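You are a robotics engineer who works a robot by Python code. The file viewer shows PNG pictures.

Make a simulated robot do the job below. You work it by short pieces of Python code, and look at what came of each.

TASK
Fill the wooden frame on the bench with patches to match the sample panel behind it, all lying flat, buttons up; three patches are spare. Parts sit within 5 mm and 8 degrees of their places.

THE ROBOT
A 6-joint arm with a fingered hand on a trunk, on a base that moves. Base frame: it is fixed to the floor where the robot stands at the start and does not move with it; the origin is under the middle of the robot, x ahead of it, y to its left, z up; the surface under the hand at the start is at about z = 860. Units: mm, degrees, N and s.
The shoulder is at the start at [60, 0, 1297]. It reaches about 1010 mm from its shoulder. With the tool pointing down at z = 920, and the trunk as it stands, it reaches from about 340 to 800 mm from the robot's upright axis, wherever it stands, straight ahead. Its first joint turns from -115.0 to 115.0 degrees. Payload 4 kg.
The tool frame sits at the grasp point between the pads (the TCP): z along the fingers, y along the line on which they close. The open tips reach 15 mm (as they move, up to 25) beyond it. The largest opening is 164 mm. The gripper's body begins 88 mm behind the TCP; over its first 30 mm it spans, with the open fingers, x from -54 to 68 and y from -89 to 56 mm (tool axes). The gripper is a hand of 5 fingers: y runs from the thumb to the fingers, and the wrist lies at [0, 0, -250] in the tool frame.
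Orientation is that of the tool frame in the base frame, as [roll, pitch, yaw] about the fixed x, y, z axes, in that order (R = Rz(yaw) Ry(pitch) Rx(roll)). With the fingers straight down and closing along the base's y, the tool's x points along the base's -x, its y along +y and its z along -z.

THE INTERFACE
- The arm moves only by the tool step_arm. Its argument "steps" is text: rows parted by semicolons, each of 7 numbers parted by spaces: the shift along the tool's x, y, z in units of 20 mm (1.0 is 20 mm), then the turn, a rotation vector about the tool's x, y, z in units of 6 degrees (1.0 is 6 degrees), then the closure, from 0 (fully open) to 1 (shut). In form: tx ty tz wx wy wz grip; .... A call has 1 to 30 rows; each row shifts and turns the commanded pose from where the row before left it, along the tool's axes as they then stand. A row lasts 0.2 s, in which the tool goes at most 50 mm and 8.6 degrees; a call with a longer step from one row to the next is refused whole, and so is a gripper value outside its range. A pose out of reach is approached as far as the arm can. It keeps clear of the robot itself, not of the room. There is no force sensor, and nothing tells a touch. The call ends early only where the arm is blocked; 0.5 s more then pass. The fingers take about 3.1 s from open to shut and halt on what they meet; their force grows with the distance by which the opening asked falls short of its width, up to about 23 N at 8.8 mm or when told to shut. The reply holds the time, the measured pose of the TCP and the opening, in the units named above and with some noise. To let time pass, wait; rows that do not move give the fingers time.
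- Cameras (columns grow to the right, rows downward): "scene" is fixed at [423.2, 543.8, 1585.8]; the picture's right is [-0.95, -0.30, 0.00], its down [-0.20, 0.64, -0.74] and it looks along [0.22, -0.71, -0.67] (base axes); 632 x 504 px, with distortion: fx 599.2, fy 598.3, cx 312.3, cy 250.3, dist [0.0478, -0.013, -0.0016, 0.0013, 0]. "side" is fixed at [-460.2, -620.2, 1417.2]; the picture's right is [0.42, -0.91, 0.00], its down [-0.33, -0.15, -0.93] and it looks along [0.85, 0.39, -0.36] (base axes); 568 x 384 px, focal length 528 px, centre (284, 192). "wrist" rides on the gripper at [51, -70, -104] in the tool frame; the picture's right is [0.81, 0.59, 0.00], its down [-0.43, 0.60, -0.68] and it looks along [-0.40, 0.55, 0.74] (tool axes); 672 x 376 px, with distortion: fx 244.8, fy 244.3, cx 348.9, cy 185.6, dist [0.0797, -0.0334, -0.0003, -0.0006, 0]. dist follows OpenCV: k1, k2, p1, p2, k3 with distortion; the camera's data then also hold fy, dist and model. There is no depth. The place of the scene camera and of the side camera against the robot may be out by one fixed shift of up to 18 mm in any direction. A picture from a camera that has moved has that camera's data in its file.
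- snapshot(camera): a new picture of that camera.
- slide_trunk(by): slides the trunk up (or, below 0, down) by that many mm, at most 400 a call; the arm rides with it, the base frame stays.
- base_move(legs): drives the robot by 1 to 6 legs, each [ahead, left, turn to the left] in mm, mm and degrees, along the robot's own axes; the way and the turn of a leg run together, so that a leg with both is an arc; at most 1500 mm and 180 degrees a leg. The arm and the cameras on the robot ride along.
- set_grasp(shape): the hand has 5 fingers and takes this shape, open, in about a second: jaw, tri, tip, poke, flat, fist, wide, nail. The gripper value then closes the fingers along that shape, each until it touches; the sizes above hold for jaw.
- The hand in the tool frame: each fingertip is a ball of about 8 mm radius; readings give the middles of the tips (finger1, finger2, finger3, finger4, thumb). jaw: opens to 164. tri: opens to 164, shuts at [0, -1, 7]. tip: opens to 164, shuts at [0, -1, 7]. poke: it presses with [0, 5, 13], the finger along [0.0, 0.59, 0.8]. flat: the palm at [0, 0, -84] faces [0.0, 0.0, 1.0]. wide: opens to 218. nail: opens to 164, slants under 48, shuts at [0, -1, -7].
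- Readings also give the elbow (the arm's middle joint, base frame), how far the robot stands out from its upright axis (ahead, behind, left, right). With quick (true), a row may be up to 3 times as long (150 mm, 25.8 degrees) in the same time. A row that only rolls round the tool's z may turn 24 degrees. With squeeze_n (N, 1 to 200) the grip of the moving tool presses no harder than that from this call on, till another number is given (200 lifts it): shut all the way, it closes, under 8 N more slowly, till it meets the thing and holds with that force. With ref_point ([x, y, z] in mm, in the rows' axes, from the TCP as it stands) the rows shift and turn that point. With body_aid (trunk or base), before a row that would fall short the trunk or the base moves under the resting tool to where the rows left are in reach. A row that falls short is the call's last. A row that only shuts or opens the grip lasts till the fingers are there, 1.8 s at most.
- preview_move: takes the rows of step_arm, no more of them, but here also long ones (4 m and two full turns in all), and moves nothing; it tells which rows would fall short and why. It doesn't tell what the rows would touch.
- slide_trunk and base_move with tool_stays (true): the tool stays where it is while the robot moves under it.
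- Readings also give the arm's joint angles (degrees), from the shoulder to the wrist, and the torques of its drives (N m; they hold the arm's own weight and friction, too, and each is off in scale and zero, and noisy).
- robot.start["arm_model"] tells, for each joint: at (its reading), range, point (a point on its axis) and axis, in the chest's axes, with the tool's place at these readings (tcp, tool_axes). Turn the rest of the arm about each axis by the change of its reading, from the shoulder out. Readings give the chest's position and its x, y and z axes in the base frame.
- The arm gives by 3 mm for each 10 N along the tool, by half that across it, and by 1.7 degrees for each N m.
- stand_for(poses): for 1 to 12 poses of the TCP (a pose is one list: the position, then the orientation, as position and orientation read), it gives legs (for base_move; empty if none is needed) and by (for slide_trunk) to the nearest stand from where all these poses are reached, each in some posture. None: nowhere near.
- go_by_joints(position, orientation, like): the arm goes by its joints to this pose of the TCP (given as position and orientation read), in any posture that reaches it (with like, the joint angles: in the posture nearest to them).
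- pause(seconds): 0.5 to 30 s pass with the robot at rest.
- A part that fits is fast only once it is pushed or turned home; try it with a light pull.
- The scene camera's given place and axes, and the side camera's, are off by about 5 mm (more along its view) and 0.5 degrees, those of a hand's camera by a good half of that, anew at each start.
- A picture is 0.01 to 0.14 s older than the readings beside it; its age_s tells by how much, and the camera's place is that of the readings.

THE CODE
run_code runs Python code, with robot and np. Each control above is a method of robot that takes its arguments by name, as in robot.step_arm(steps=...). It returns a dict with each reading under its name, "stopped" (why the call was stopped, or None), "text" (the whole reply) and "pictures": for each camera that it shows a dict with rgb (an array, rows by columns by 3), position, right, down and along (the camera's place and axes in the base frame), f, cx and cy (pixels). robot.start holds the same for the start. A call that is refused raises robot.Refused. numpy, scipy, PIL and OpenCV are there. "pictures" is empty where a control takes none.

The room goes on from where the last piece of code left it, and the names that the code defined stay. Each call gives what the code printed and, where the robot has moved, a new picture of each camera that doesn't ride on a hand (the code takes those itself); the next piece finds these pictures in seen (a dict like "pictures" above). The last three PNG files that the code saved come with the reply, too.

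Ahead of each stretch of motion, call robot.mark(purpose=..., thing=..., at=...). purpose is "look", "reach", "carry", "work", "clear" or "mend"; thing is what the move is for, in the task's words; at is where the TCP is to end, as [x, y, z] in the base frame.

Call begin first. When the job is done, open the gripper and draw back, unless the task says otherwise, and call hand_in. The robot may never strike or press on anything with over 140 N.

Request:
begin()

```text
The code runs in /workdir/runs/start0.
time: 0.0
position: [448.7, -258.2, 1141.0]
orientation: [180.0, -0.1, -179.9]
width: 164.4
shape: jaw
fingertips: [[85.0, -28.1, 7.1], [53.3, 72.7, 7.9], [-52.5, 72.7, 6.7], [-84.5, -28.3, 7.1], [0.0, -89.9, 6.8]]
joint angles: [33.7, 16.0, 0.0, 114.6, 0.0, 49.5, -123.7]
joint torques: [0.34, -14.79, -0.05, -7.65, -0.02, -0.08, 0.15]
elbow: [173.0, -76.8, 1620.6]
trunk travel left (down, up): [-825.0, 165.0]
robot x, y, heading: [-0.8, 0.3, 0.0]
stands out: [546.0, 308.0, 308.0, 358.0]
chest position: [0.9, -1.3, 1297.6]
chest axes: [[1.0, 0.0, -0.001], [0.0, 1.0, 0.0], [0.001, 0.0, 1.0]]
at 0 s; pictures: scene, side
```

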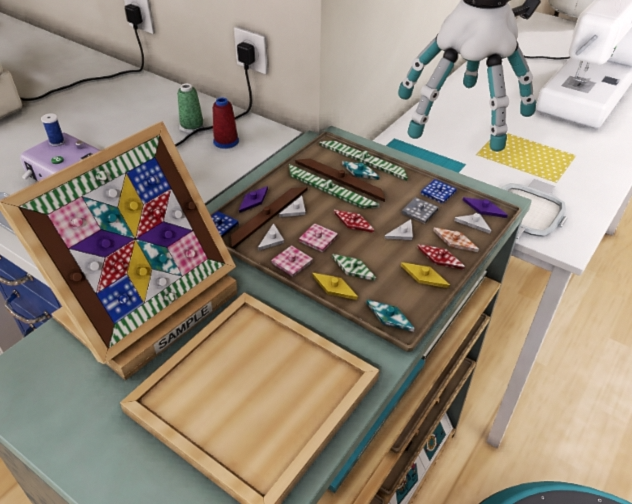

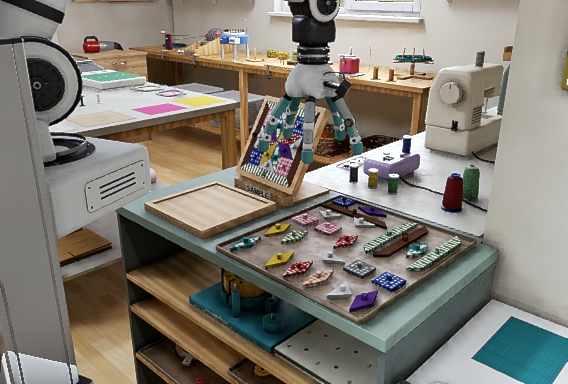

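```python
import cv2, pprint
from PIL import Image
print({k:(v if k not in('pictures','text') else '') for k,v in robot.start.items()})
S={}
for c in ['scene','side','wrist']:
    r=robot.snapshot(camera=c)
    p=r['pictures'][c]; S[c]=p
    print(c,{k:v for k,v in p.items() if k!='rgb'})
def save(name,img,s=1):
    im=Image.fromarray(np.ascontiguousarray(img))
    if s!=1: im=im.resize((int(im.width*s),int(im.height*s)),Image.LANCZOS)
    im.save(name)
save('scene.png',S['scene']['rgb'],2.5)
save('side.png',S['side']['rgb'][80:340,120:520],4)
save('wrist.png',S['wrist']['rgb'],2.5)
```

```text
{'stopped': None, 'text': '', 'time': 0.0, 'position': [448.7, -258.2, 1141.0], 'orientation': [180.0, -0.1, -179.9], 'width': 164.4, 'shape': 'jaw', 'fingertips': [[85.0, -28.1, 7.1], [53.3, 72.7, 7.9], [-52.5, 72.7, 6.7], [-84.5, -28.3, 7.1], [0.0, -89.9, 6.8]], 'joint angles': [33.7, 16.0, 0.0, 114.6, 0.0, 49.5, -123.7], 'joint torques': [0.34, -14.79, -0.05, -7.65, -0.02, -0.08, 0.15], 'elbow': [173.0, -76.8, 1620.6], 'trunk travel left (down, up)': [-825.0, 165.0], 'robot x, y, heading': [-0.8, 0.3, 0.0], 'stands out': [546.0, 308.0, 308.0, 358.0], 'chest position': [0.9, -1.3, 1297.6], 'chest axes': [[1.0, 0.0, -0.001], [0.0, 1.0, 0.0], [0.001, 0.0, 1.0]], 'pictures': '', 'arm_model': {'at': [33.7, 15.96, 0.0, 114.58, -0.01, 49.47, -123.7], 'range': [[-112.0, 112.0], [-18.0, 155.0], [0.0, 0.0], [2.0, 147.0], [-164.0, 164.0], [-81.0, 81.0], [-172.0, 172.0]], 'point': [[58.8, 0.1, -99.6], [58.7, 0.1, 0.4], [82.8, -16.1, 102.2], [170.3, -74.5, 328.9], [273.2, -143.1, 274.6], [447.2, -259.1, 96.1], [447.2, -259.1, 26.1]], 'axis': [[0.001, 0.0, -1.0], [0.5549, 0.8319, 0.0005], [0.0, 0.0, 0.0], [0.5549, 0.8319, 0.0005], [0.6329, -0.4217, -0.6493], [0.5548, 0.832, 0.0004], [0.0008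, 0.0, -1.0]], 'slides': [False, False, False, False, False, False, False], 'tcp': [447.4, -259.1, -153.9], 'tool_axes': [[-1.0, 0.0, -0.0008], [0.0, 1.0, 0.0], [0.0008, 0.0, -1.0]]}}
scene {'position': array([ 423.2,  543.8, 1585.8]), 'right': array([-0.955 , -0.2965,  0.    ]), 'down': array([-0.1999,  0.6441, -0.7383]), 'along': array([ 0.2189, -0.7051, -0.6744]), 'f': 599.2, 'cx': 312.3, 'cy': 250.3, 'fy': 598.3, 'dist': array([ 0.0478, -0.013 , -0.0016,  0.0013,  0.    ]), 'model': 'radial', 'age_s': 0.023}
side {'position': array([-460.2, -620.2, 1417.2]), 'right': array([ 0.4203, -0.9074,  0.    ]), 'down': array([-0.3254, -0.1507, -0.9335]), 'along': array([ 0.8471,  0.3923, -0.3586]), 'f': 527.5, 'cx': 284.0, 'cy': 192.0, 'age_s': 0.024}
wrist {'position': array([ 397.8, -329.1, 1246.3]), 'right': array([-0.8093,  0.5874,  0.0012]), 'down': array([0.4327, 0.5948, 0.6775]), 'along': array([ 0.3972,  0.5489, -0.7355]), 'f': 244.8, 'cx': 348.9, 'cy': 185.6, 'fy': 244.3, 'dist': array([ 0.0797, -0.0334, -0.0003, -0.0006,  0.    ]), 'model': 'radial', 'age_s': 0.048}
at 0 s; pictures: scene.png, side.png, wrist.png
```

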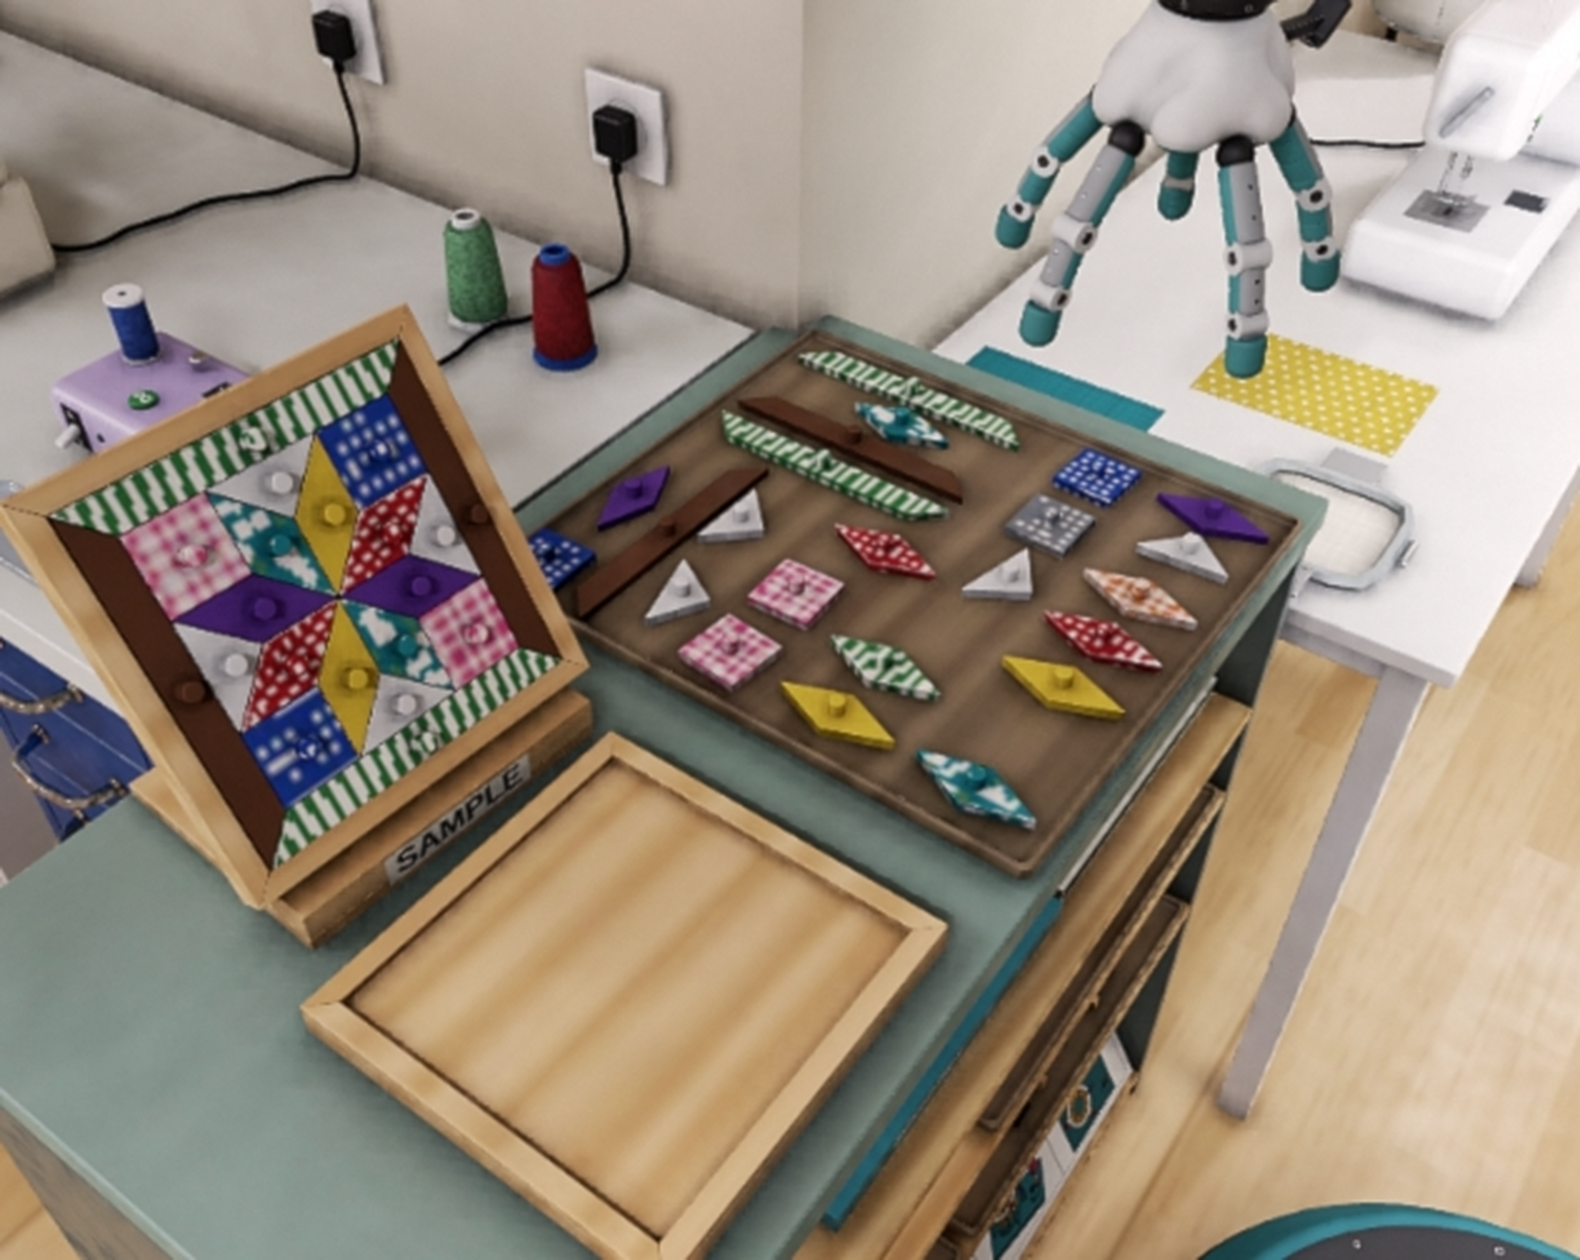

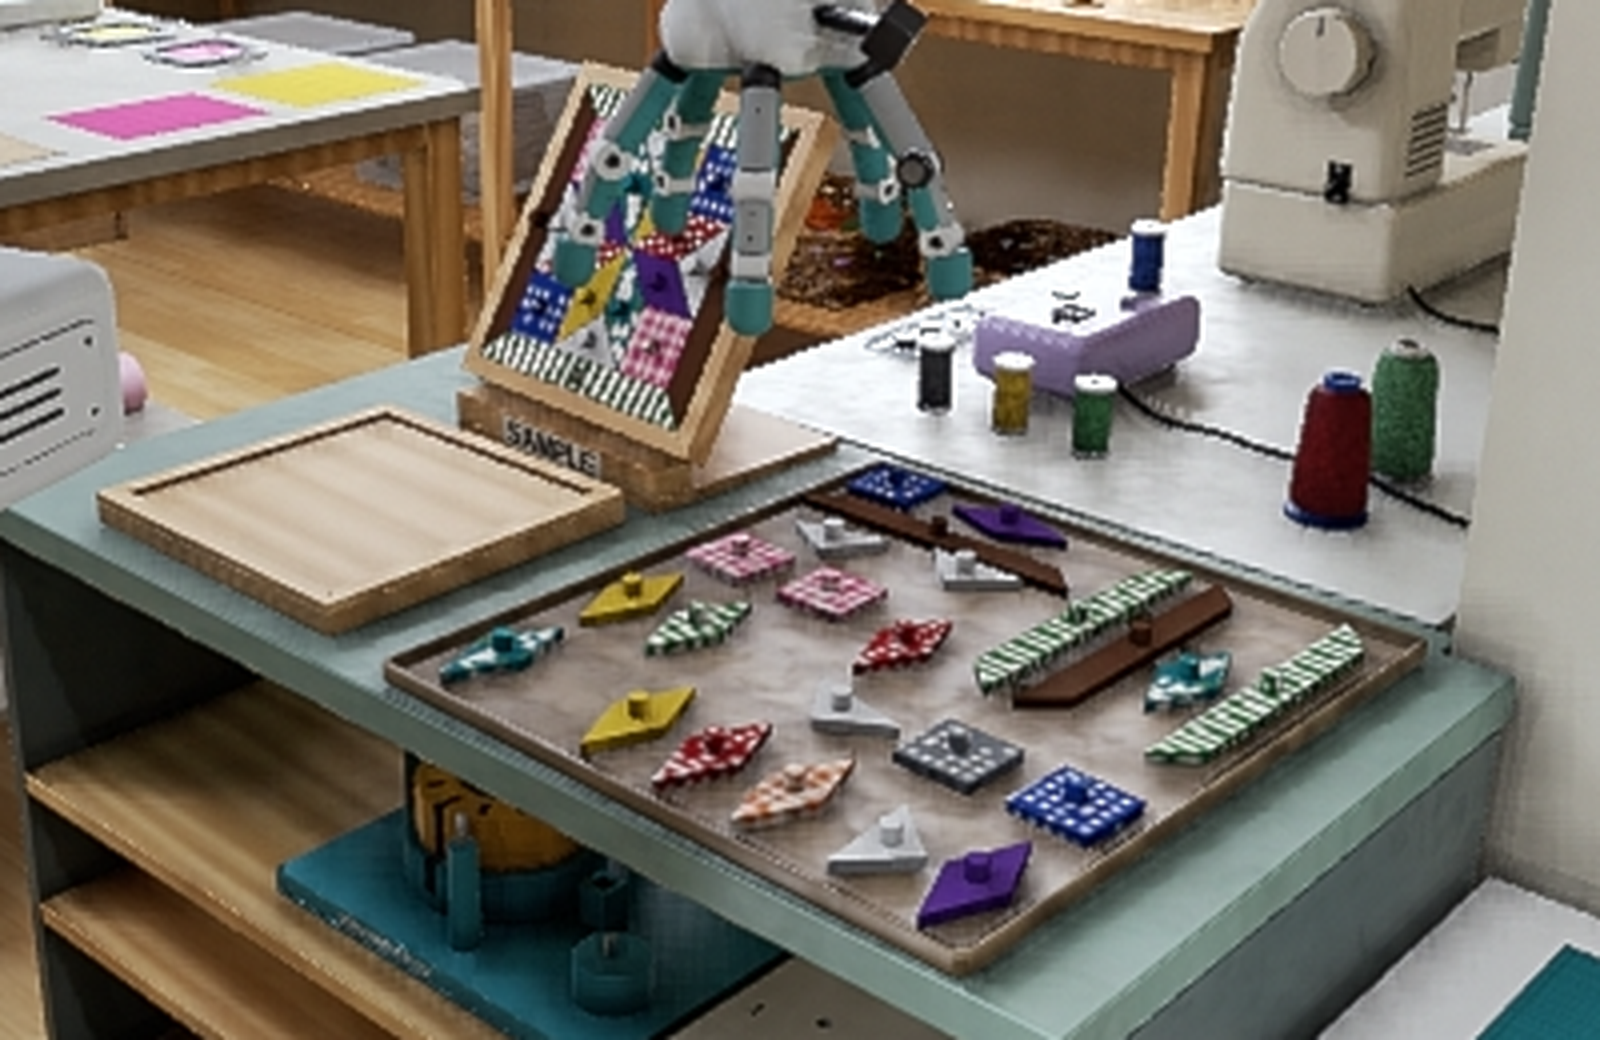

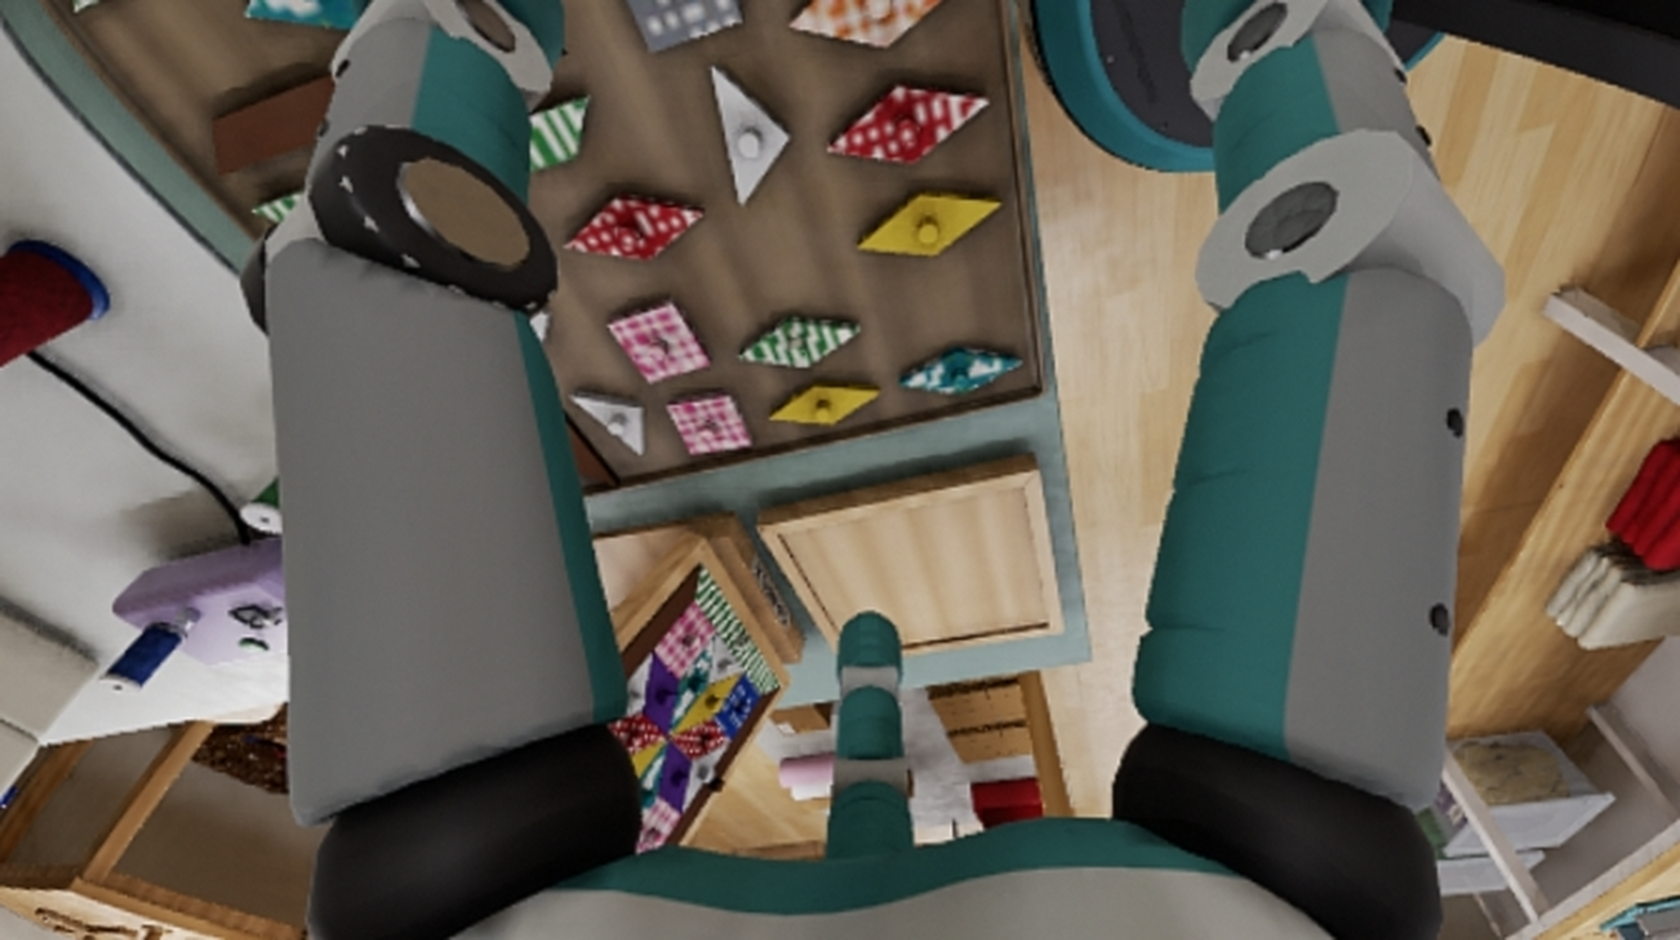

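```python
from scipy.spatial.transform import Rotation as Rot
from scipy.optimize import least_squares
def camK(p):
    K=np.array([[p['f'],0,p['cx']],[0,p.get('fy',p['f']),p['cy']],[0,0,1.]])
    return K,np.array(p.get('dist',np.zeros(5)),float)
def camR(p):
    M=np.array([p['right'],p['down'],p['along']],float)
    u,s,vt=np.linalg.svd(M); return u@vt
def proj(p,X):
    X=np.asarray(X,float); sh=X.shape[:-1]; X=X.reshape(-1,3)
    K,d=camK(p); c=(X-p['position'])@camR(p).T
    x=c[:,0]/c[:,2]; y=c[:,1]/c[:,2]; r2=x*x+y*y
    k=1+d[0]*r2+d[1]*r2**2+d[4]*r2**3
    xd=x*k+2*d[2]*x*y+d[3]*(r2+2*x*x); yd=y*k+d[2]*(r2+2*y*y)+2*d[3]*x*y
    uv=np.stack([K[0,0]*xd+K[0,2],K[1,1]*yd+K[1,2]],-1)
    uv[(c[:,2]<=0)|(r2>3.0)]=-1e4
    return uv.reshape(sh+(2,))
def ray(p,uv):
    K,d=camK(p); uv=np.asarray(uv,float).reshape(-1,1,2)
    n=cv2.undistortPointsIter(uv,K,d,None,None,(cv2.TERM_CRITERIA_COUNT|cv2.TERM_CRITERIA_EPS,50,1e-9)).reshape(-1,2)
    v=np.c_[n,np.ones(len(n))]@camR(p)
    return v/np.linalg.norm(v,axis=1,keepdims=True)
def onz(p,uv,z):
    v=ray(p,uv); t=(z-p['position'][2])/v[:,2]
    return p['position']+v*t[:,None]
def tri(obs):
    A=np.zeros((3,3));b=np.zeros(3)
    for p,uv in obs:
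        v=ray(p,uv)[0]; M=np.eye(3)-np.outer(v,v); A+=M; b+=M@p['position']
    X=np.linalg.solve(A,b)
    return X,[np.round(proj(p,X)-uv,1) for p,uv in obs]
def avg(c,n=8):
    ps=[robot.snapshot(camera=c)['pictures'][c] for i in range(n)]
    p=dict(ps[-1]); p['rgb']=np.mean([q['rgb'].astype(float) for q in ps],0).round().astype(np.uint8)
    for k in ['position','right','down','along']: p[k]=np.mean([q[k] for q in ps],0)
    return p
def topview(p,z,x0,x1,y0,y1,s=3,grid=50):
    # picture up = +x, left = +y
    xs=x1-(np.arange(int((x1-x0)*s))+.5)/s; ys=y1-(np.arange(int((y1-y0)*s))+.5)/s
    X,Y=np.meshgrid(xs,ys,indexing='ij')
    uv=proj(p,np.stack([X,Y,np.full_like(X,z)],-1)).astype(np.float32)
    im=cv2.remap(p['rgb'],uv[...,0],uv[...,1],cv2.INTER_CUBIC)
    if grid:
        for x in np.arange(np.ceil(x0/grid)*grid,x1,grid):
            r=int((x1-x)*s); cv2.line(im,(0,r),(12,r),(255,255,0),1); cv2.putText(im,'%d'%x,(14,r+4),0,.45,(255,255,0),1)
            for y in np.arange(np.ceil(y0/grid)*grid,y1,grid):
                cv2.drawMarker(im,(int((y1-y)*s),r),(0,255,255),cv2.MARKER_CROSS,7,1)
        for y in np.arange(np.ceil(y0/grid)*grid,y1,grid):
            c=int((y1-y)*s); cv2.line(im,(c,0),(c,12),(255,255,0),1); cv2.putText(im,'%d'%y,(c-14,26),0,.45,(255,255,0),1)
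    return im
for c in ['scene','side','wrist']: S[c]=avg(c)
print(robot.snapshot(camera='scene')['text'])
for c in ['scene','side','wrist']:
    save('top_%s.png'%c,topview(S[c],868,300,900,-500,320,2))
```

```text
taken
at 0 s; pictures: top_scene.png, top_side.png, top_wrist.png
```

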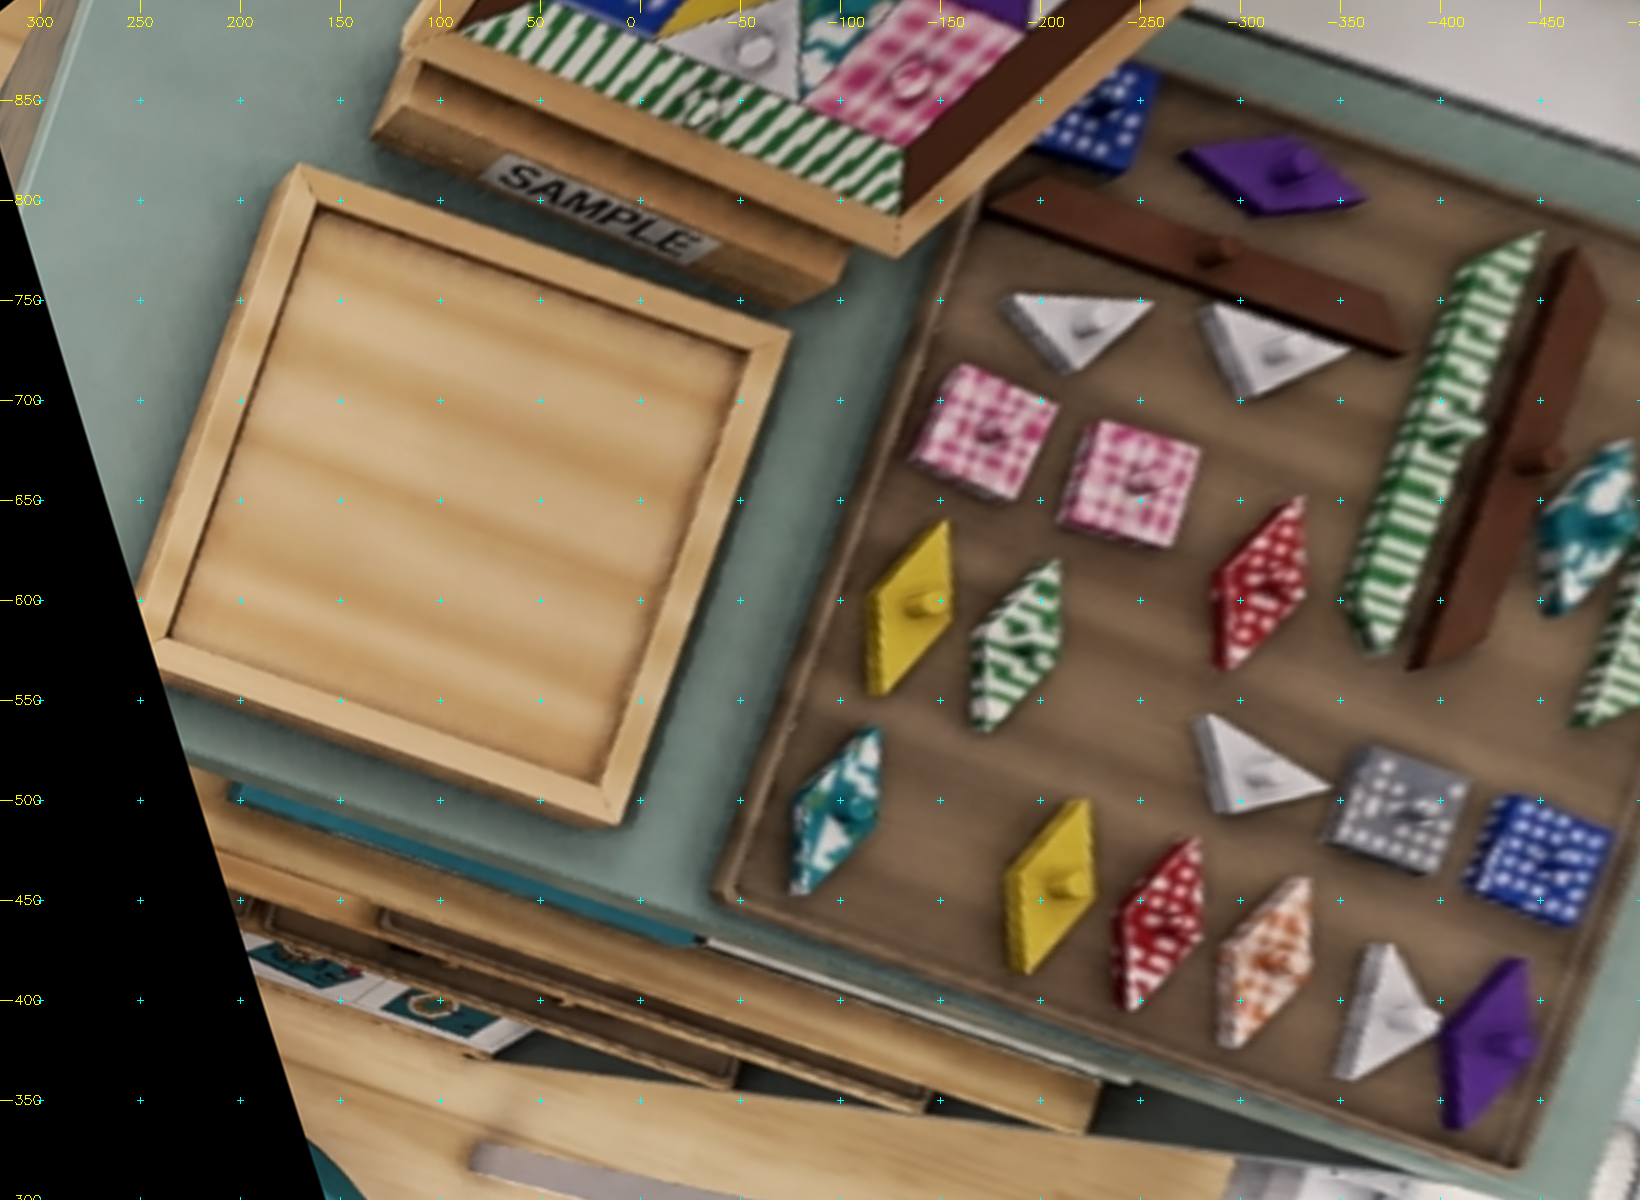

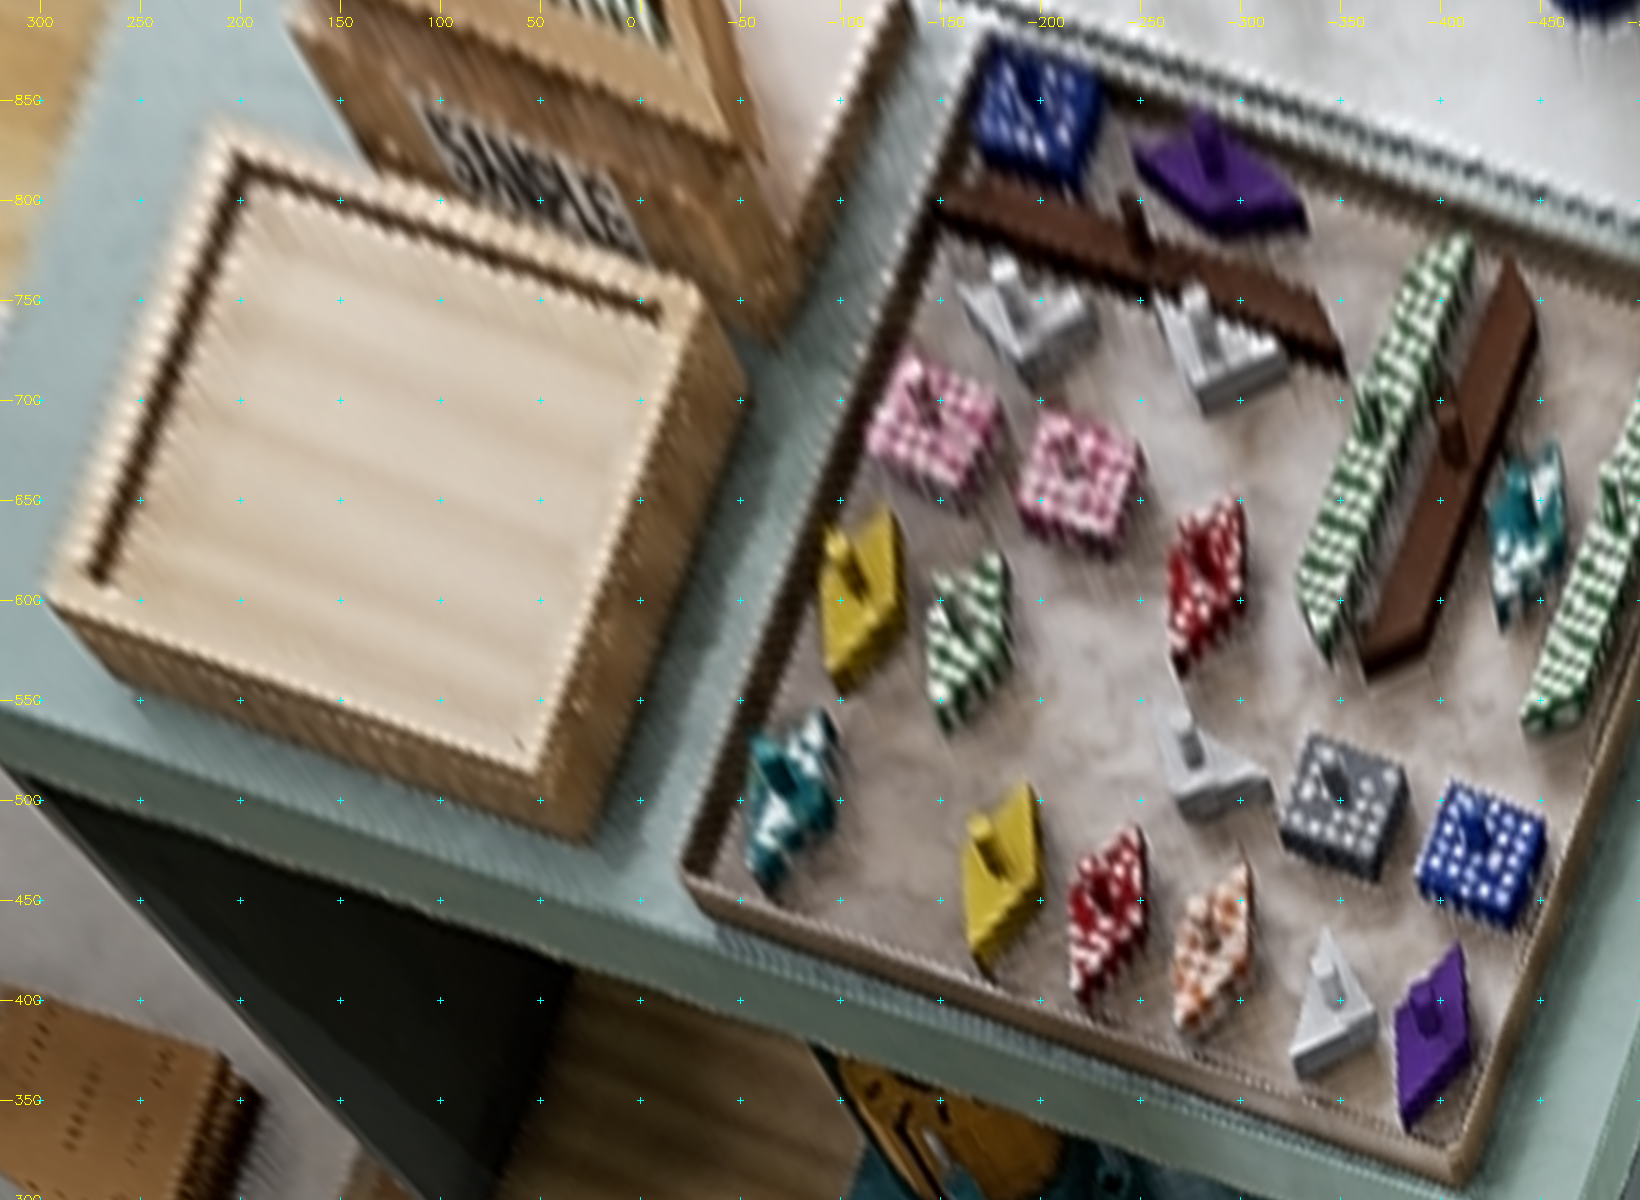

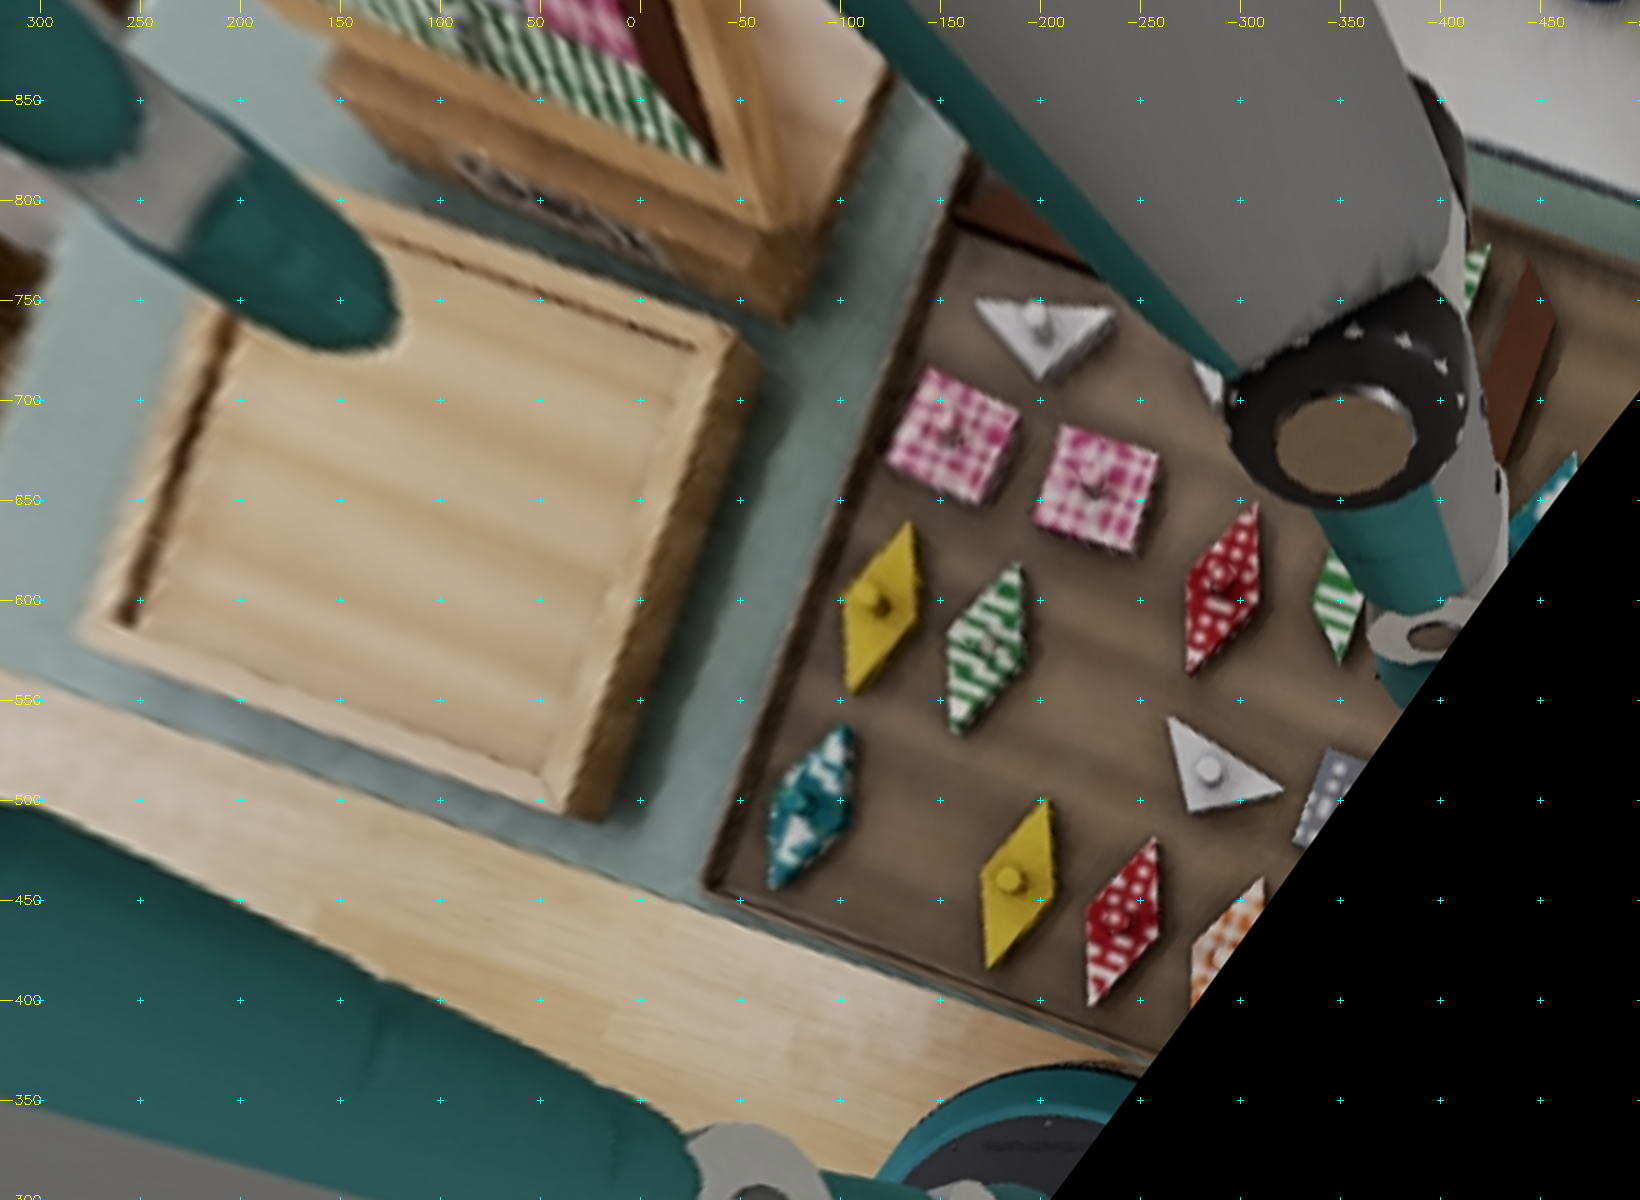

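```python
import time
for i in range(5):
    r=robot.snapshot(camera='wrist'); p=r['pictures']['wrist']
    print({k:v for k,v in r.items() if k not in('pictures',)}, p['position'],p['along'],p['right'])
src=np.float32([[50,517],[402,338],[562,660],[275,868]])/2.5-0.3
H=cv2.getPerspectiveTransform(src,np.float32([[50,50],[850,50],[850,850],[50,850]]))
save('sample.png',cv2.warpPerspective(S['scene']['rgb'],H,(900,900),flags=cv2.INTER_CUBIC))
save('top_scene2.png',topview(S['scene'],868,300,900,-650,-20,2.4))
poses=[[840,-215,900,180,0,180],[810,-300,900,180,0,180],[640,-520,900,180,0,180],[380,-410,900,180,0,180],[495,-85,900,180,0,180],[760,160,900,180,0,180],[560,120,900,180,0,180],[840,-215,960,180,0,180]]
print(robot.stand_for(poses=poses))
```

```text
{'stopped': None, 'text': 'taken', 'taken': ''} [ 397.8 -329.1 1246.3] [ 0.3972  0.5489 -0.7355] [-0.8093  0.5874  0.0012]
{'stopped': None, 'text': 'taken', 'taken': ''} [ 397.8 -329.1 1246.3] [ 0.3972  0.5489 -0.7355] [-0.8093  0.5874  0.0012]
{'stopped': None, 'text': 'taken', 'taken': ''} [ 397.8 -329.1 1246.3] [ 0.3972  0.5489 -0.7355] [-0.8093  0.5874  0.0012]
{'stopped': None, 'text': 'taken', 'taken': ''} [ 397.8 -329.1 1246.3] [ 0.3972  0.5489 -0.7355] [-0.8093  0.5874  0.0012]
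{'stopped': None, 'text': 'taken', 'taken': ''} [ 397.8 -329.1 1246.3] [ 0.3972  0.5489 -0.7355] [-0.8093  0.5874  0.0012]
{'stopped': None, 'text': 'legs: [[75.0, -75.0, 0.0]]\nby: -100.0', 'legs': [[75.0, -75.0, 0.0]], 'by': -100.0, 'pictures': {}}
at 0 s; pictures: scene, side, sample.png, top_scene2.png
```

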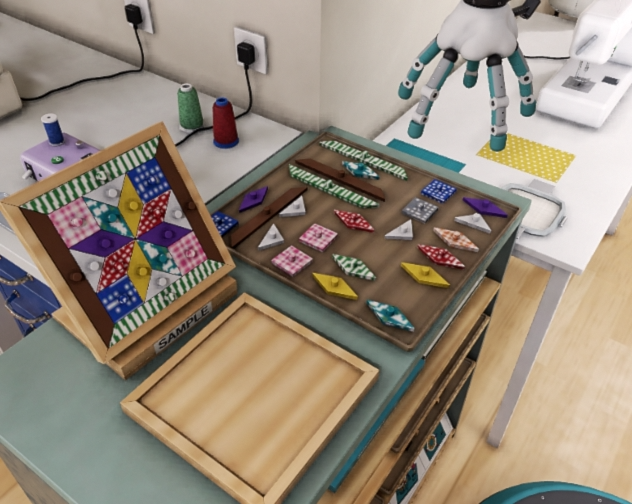

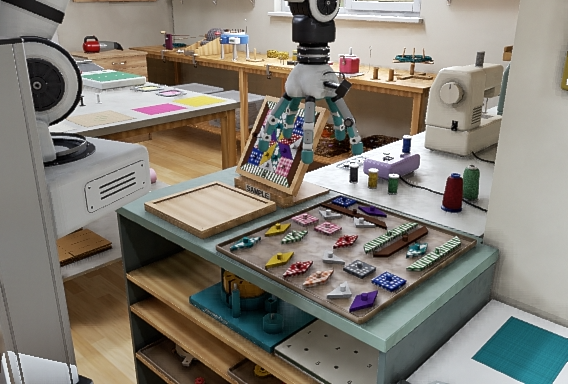

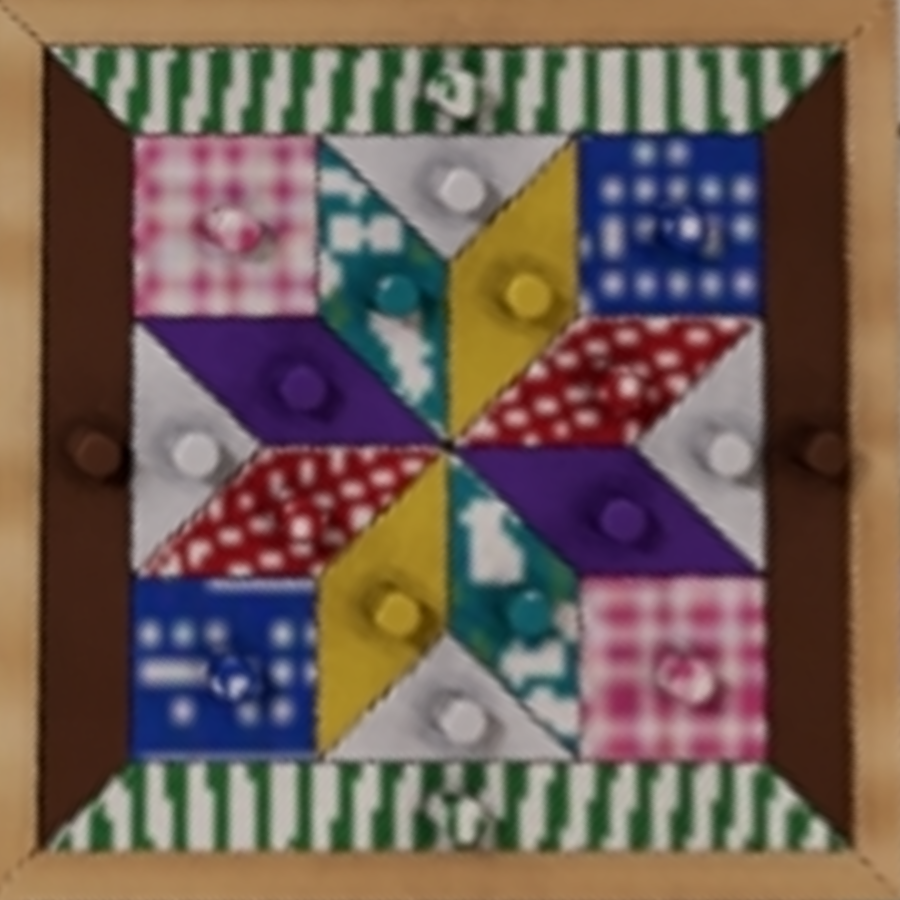

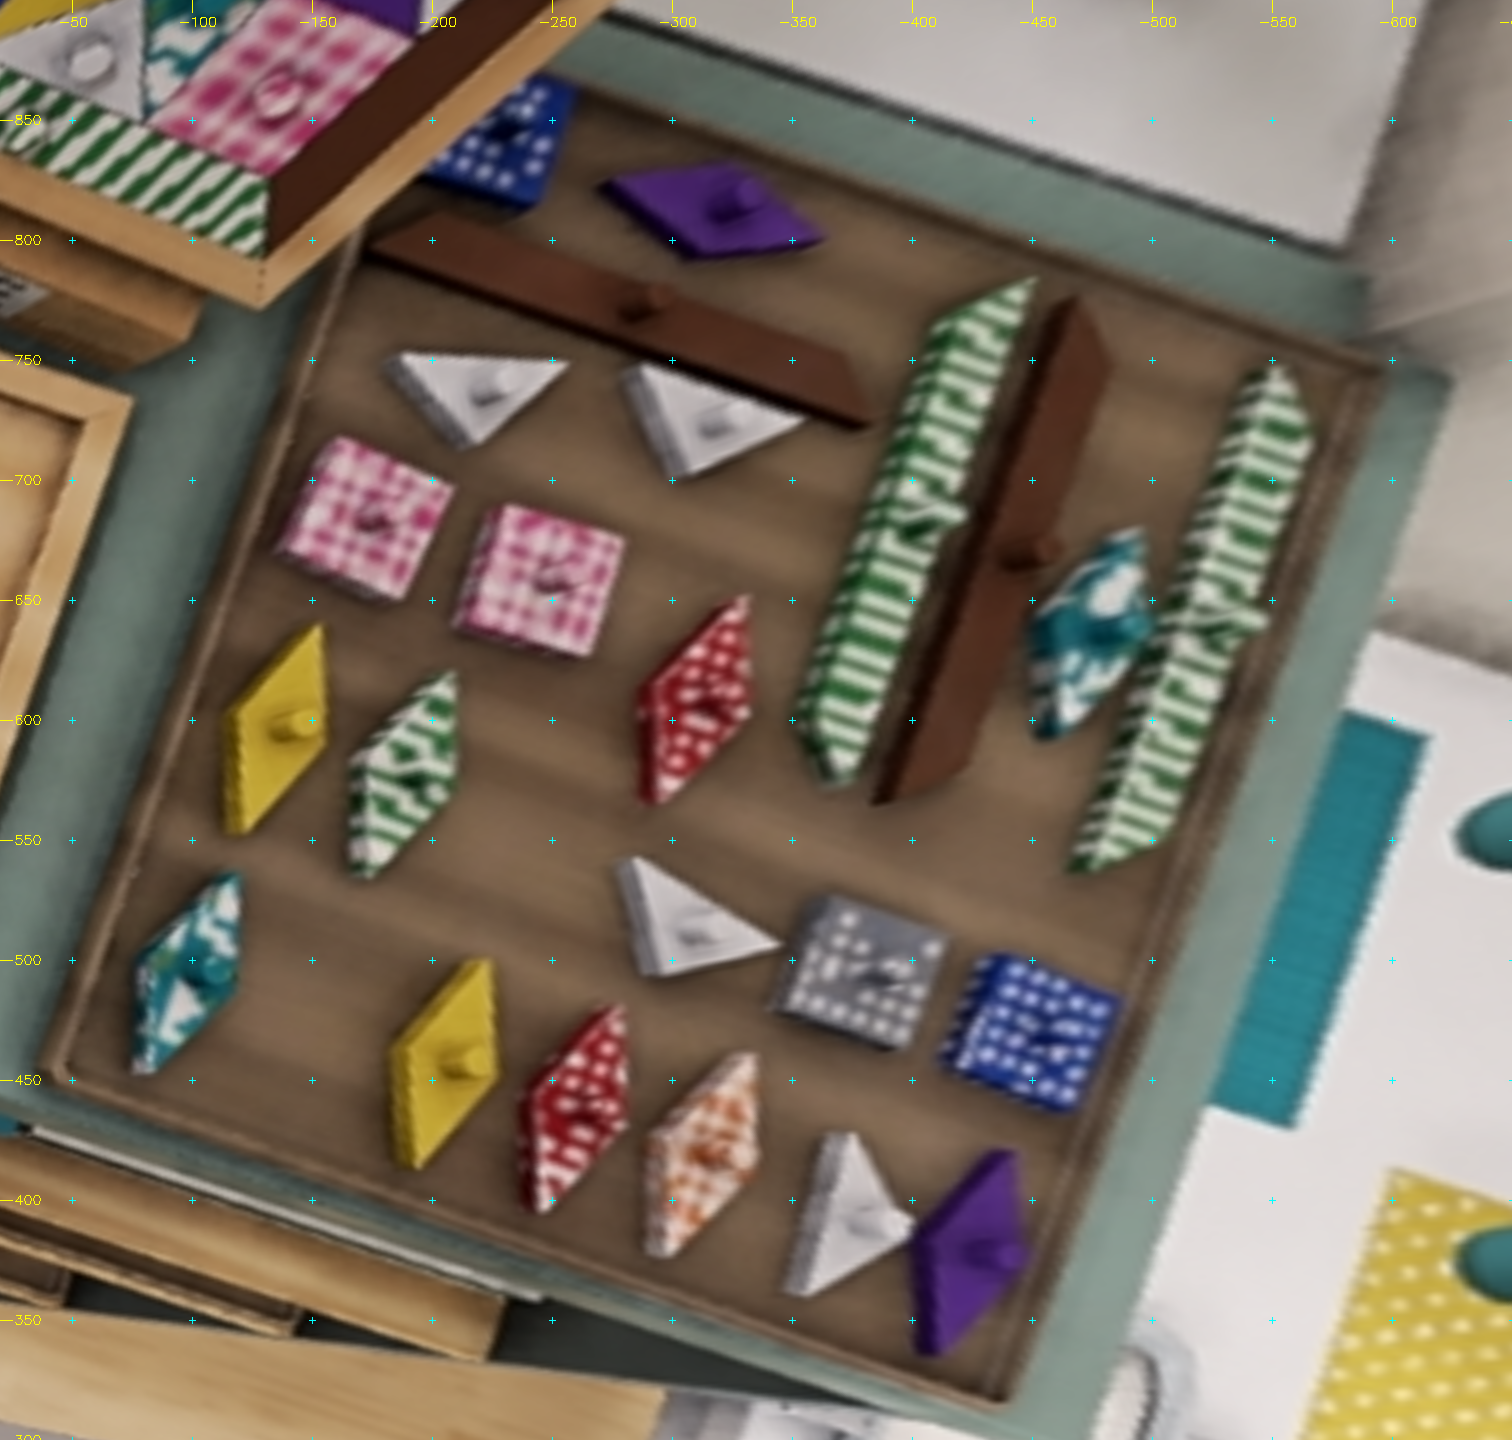

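```python
from scipy.optimize import minimize
from scipy import ndimage as ndi
def t2w(c,r): return np.array([900-r/2.4,-20-c/2.4])
G=dict(a=50.5,L=221.,W=23.,t=6.,zt=869.,br=6.5,bh=12.)
def poly(kind,g=None):
    g=g or G
    if kind=='D':
        a=g.get('aD',g['a']); l=a*np.cos(np.pi/8); s=a*np.sin(np.pi/8); return np.array([[l,0],[0,s],[-l,0],[0,-s]])
    if kind=='S':
        h=g.get('aS',g['a'])/2; return np.array([[h,h],[-h,h],[-h,-h],[h,-h]])
    if kind=='T':  # apex along +y, origin at centroid
        h=g.get('aT',g['a'])/np.sqrt(2); return np.array([[h,-h/3],[0,2*h/3],[-h,-h/3]])
    if kind=='B':  # short side toward +y, origin mid width
        L=g['L']/2; W=g['W']; return np.array([[L,-W/2],[L-W,W/2],[-L+W,W/2],[-L,-W/2]])
def R2(deg):
    c,s=np.cos(np.radians(deg)),np.sin(np.radians(deg)); return np.array([[c,-s],[s,c]])
def ang(v): return np.degrees(np.arctan2(v[1],v[0]))
P={}
for n,a,b in [('teal1',(232,872),(146,1072)),('yellow1',(322,624),(240,832)),('xgreen',(455,670),(365,876)),('yellow2',(487,960),(415,1166)),('red1',(747,595),(655,803)),('red2',(620,1005),(540,1210)),('xorange',(755,1053),(668,1255)),('purple1',(1015,1152),(935,1355)),('purple2',(612,185),(826,238)),('teal2',(1140,527),(1050,738))]:
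    A,B=t2w(*a),t2w(*b); P[n]=['D',np.r_[(A+B)/2,ang(A-B)]]
for n,cs in [('pink1',[(340,436),(455,487),(403,600),(290,550)]),('pink2',[(505,505),(625,537),(588,656),(468,625)]),('xgrey',[(830,896),(947,935),(905,1048),(790,1010)]),('blue1',[(1000,953),(1120,995),(1075,1110),(958,1070)]),('blue2',[(462,48),(578,90),(535,205),(420,165)])]:
    C=np.array([t2w(*c) for c in cs]); P[n]=['S',np.r_[C.mean(0),ang(C[0]-C[3]+C[1]-C[2])]]
for n,a,b,c in [('tri1',(400,353),(570,362),(478,447)),('tri2',(640,366),(808,420),(692,477)),('tri3',(635,857),(785,945),(665,975)),('tri4',(850,1132),(805,1297),(918,1237))]:
    A,B,C=t2w(*a),t2w(*b),t2w(*c); th=ang(A-B)
    if (R2(th)@[0,1])@(C-A)<0: th+=180
    P[n]=['T',np.r_[(A+B+C)/3,th]]
for n,a,b,c in [('brown1',(372,243),(875,424),(435,212)),('green1',(1036,277),(845,787),(942,320)),('brown2',(1076,297),(888,803),(1115,365)),('green2',(1275,365),(1080,872),(1315,440))]:
    A,B,C=t2w(*a),t2w(*b),t2w(*c); th=ang(A-B)
    if (R2(th)@[0,1])@(C-A)<0: th+=180
    P[n]=['B',np.r_[(A+B)/2+R2(th)@[0,11.5],th]]
for n in P: print(n,P[n][0],np.round(P[n][1],1))
def crop(p,u,v,h,s,name=None):
    M=np.float32([[1/s,0,u-h+.5/s],[0,1/s,v-h+.5/s]])
    im=cv2.warpAffine(p['rgb'],M,(int(2*h*s),int(2*h*s)),flags=cv2.INTER_CUBIC|cv2.WARP_INVERSE_MAP)
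    return im
save('c1.png',np.hstack([crop(S['scene'],425,275,32,10),crop(S['scene'],400,231,32,10)]))
save('c2.png',np.hstack([crop(S['side'],340,292,32,10),crop(S['side'],280,260,32,10)]))
save('c3.png',np.hstack([crop(S['scene'],412,110,32,10),crop(S['scene'],512,122,32,10)]))
print(onz(S['scene'],[[495,443]],0),onz(S['scene'],[[582,272]],750))
```

```text
teal1 D [495.  -98.8 -23.3]
yellow1 D [ 596.7 -137.1  -21.5]
xgreen D [ 577.9 -190.8  -23.6]
yellow2 D [ 457.1 -207.9  -19.3]
red1 D [ 608.8 -312.1  -23.9]
red2 D [ 438.5 -261.7  -21.3]
xorange D [ 419.2 -316.5  -23.3]
purple1 D [ 377.7 -426.2  -21.5]
purple2 D [ 811.9 -319.6   76.1]
teal2 D [ 636.5 -476.2  -23.1]
pink1 S [ 684.1 -175.   -24.2]
pink2 S [ 658.  -247.7  -17.2]
xgrey S [ 494.9 -381.7  -19.9]
blue1 S [ 470.  -452.6  -20.6]
blue2 S [ 847.1 -227.8  -20.1]
tri1 T [ 738.6 -221.1   87. ]
tri2 T [ 724.6 -317.2   72.2]
tri3 T [ 514.3 -309.6   59.6]
tri4 T [ 390.8 -377.4  164.7]
brown1 B [ 771.9 -283.7  250.2]
green1 B [ 682.4 -401.1  -20.5]
brown2 B [ 666.8 -439.9  159.6]
green2 B [ 638.2 -521.4  159. ]
[[ 190.68219417 -481.73299107    0.        ]] [[ 168.52434067 -426.27521342  750.        ]]
at 0 s; pictures: c1.png, c2.png, c3.png
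```

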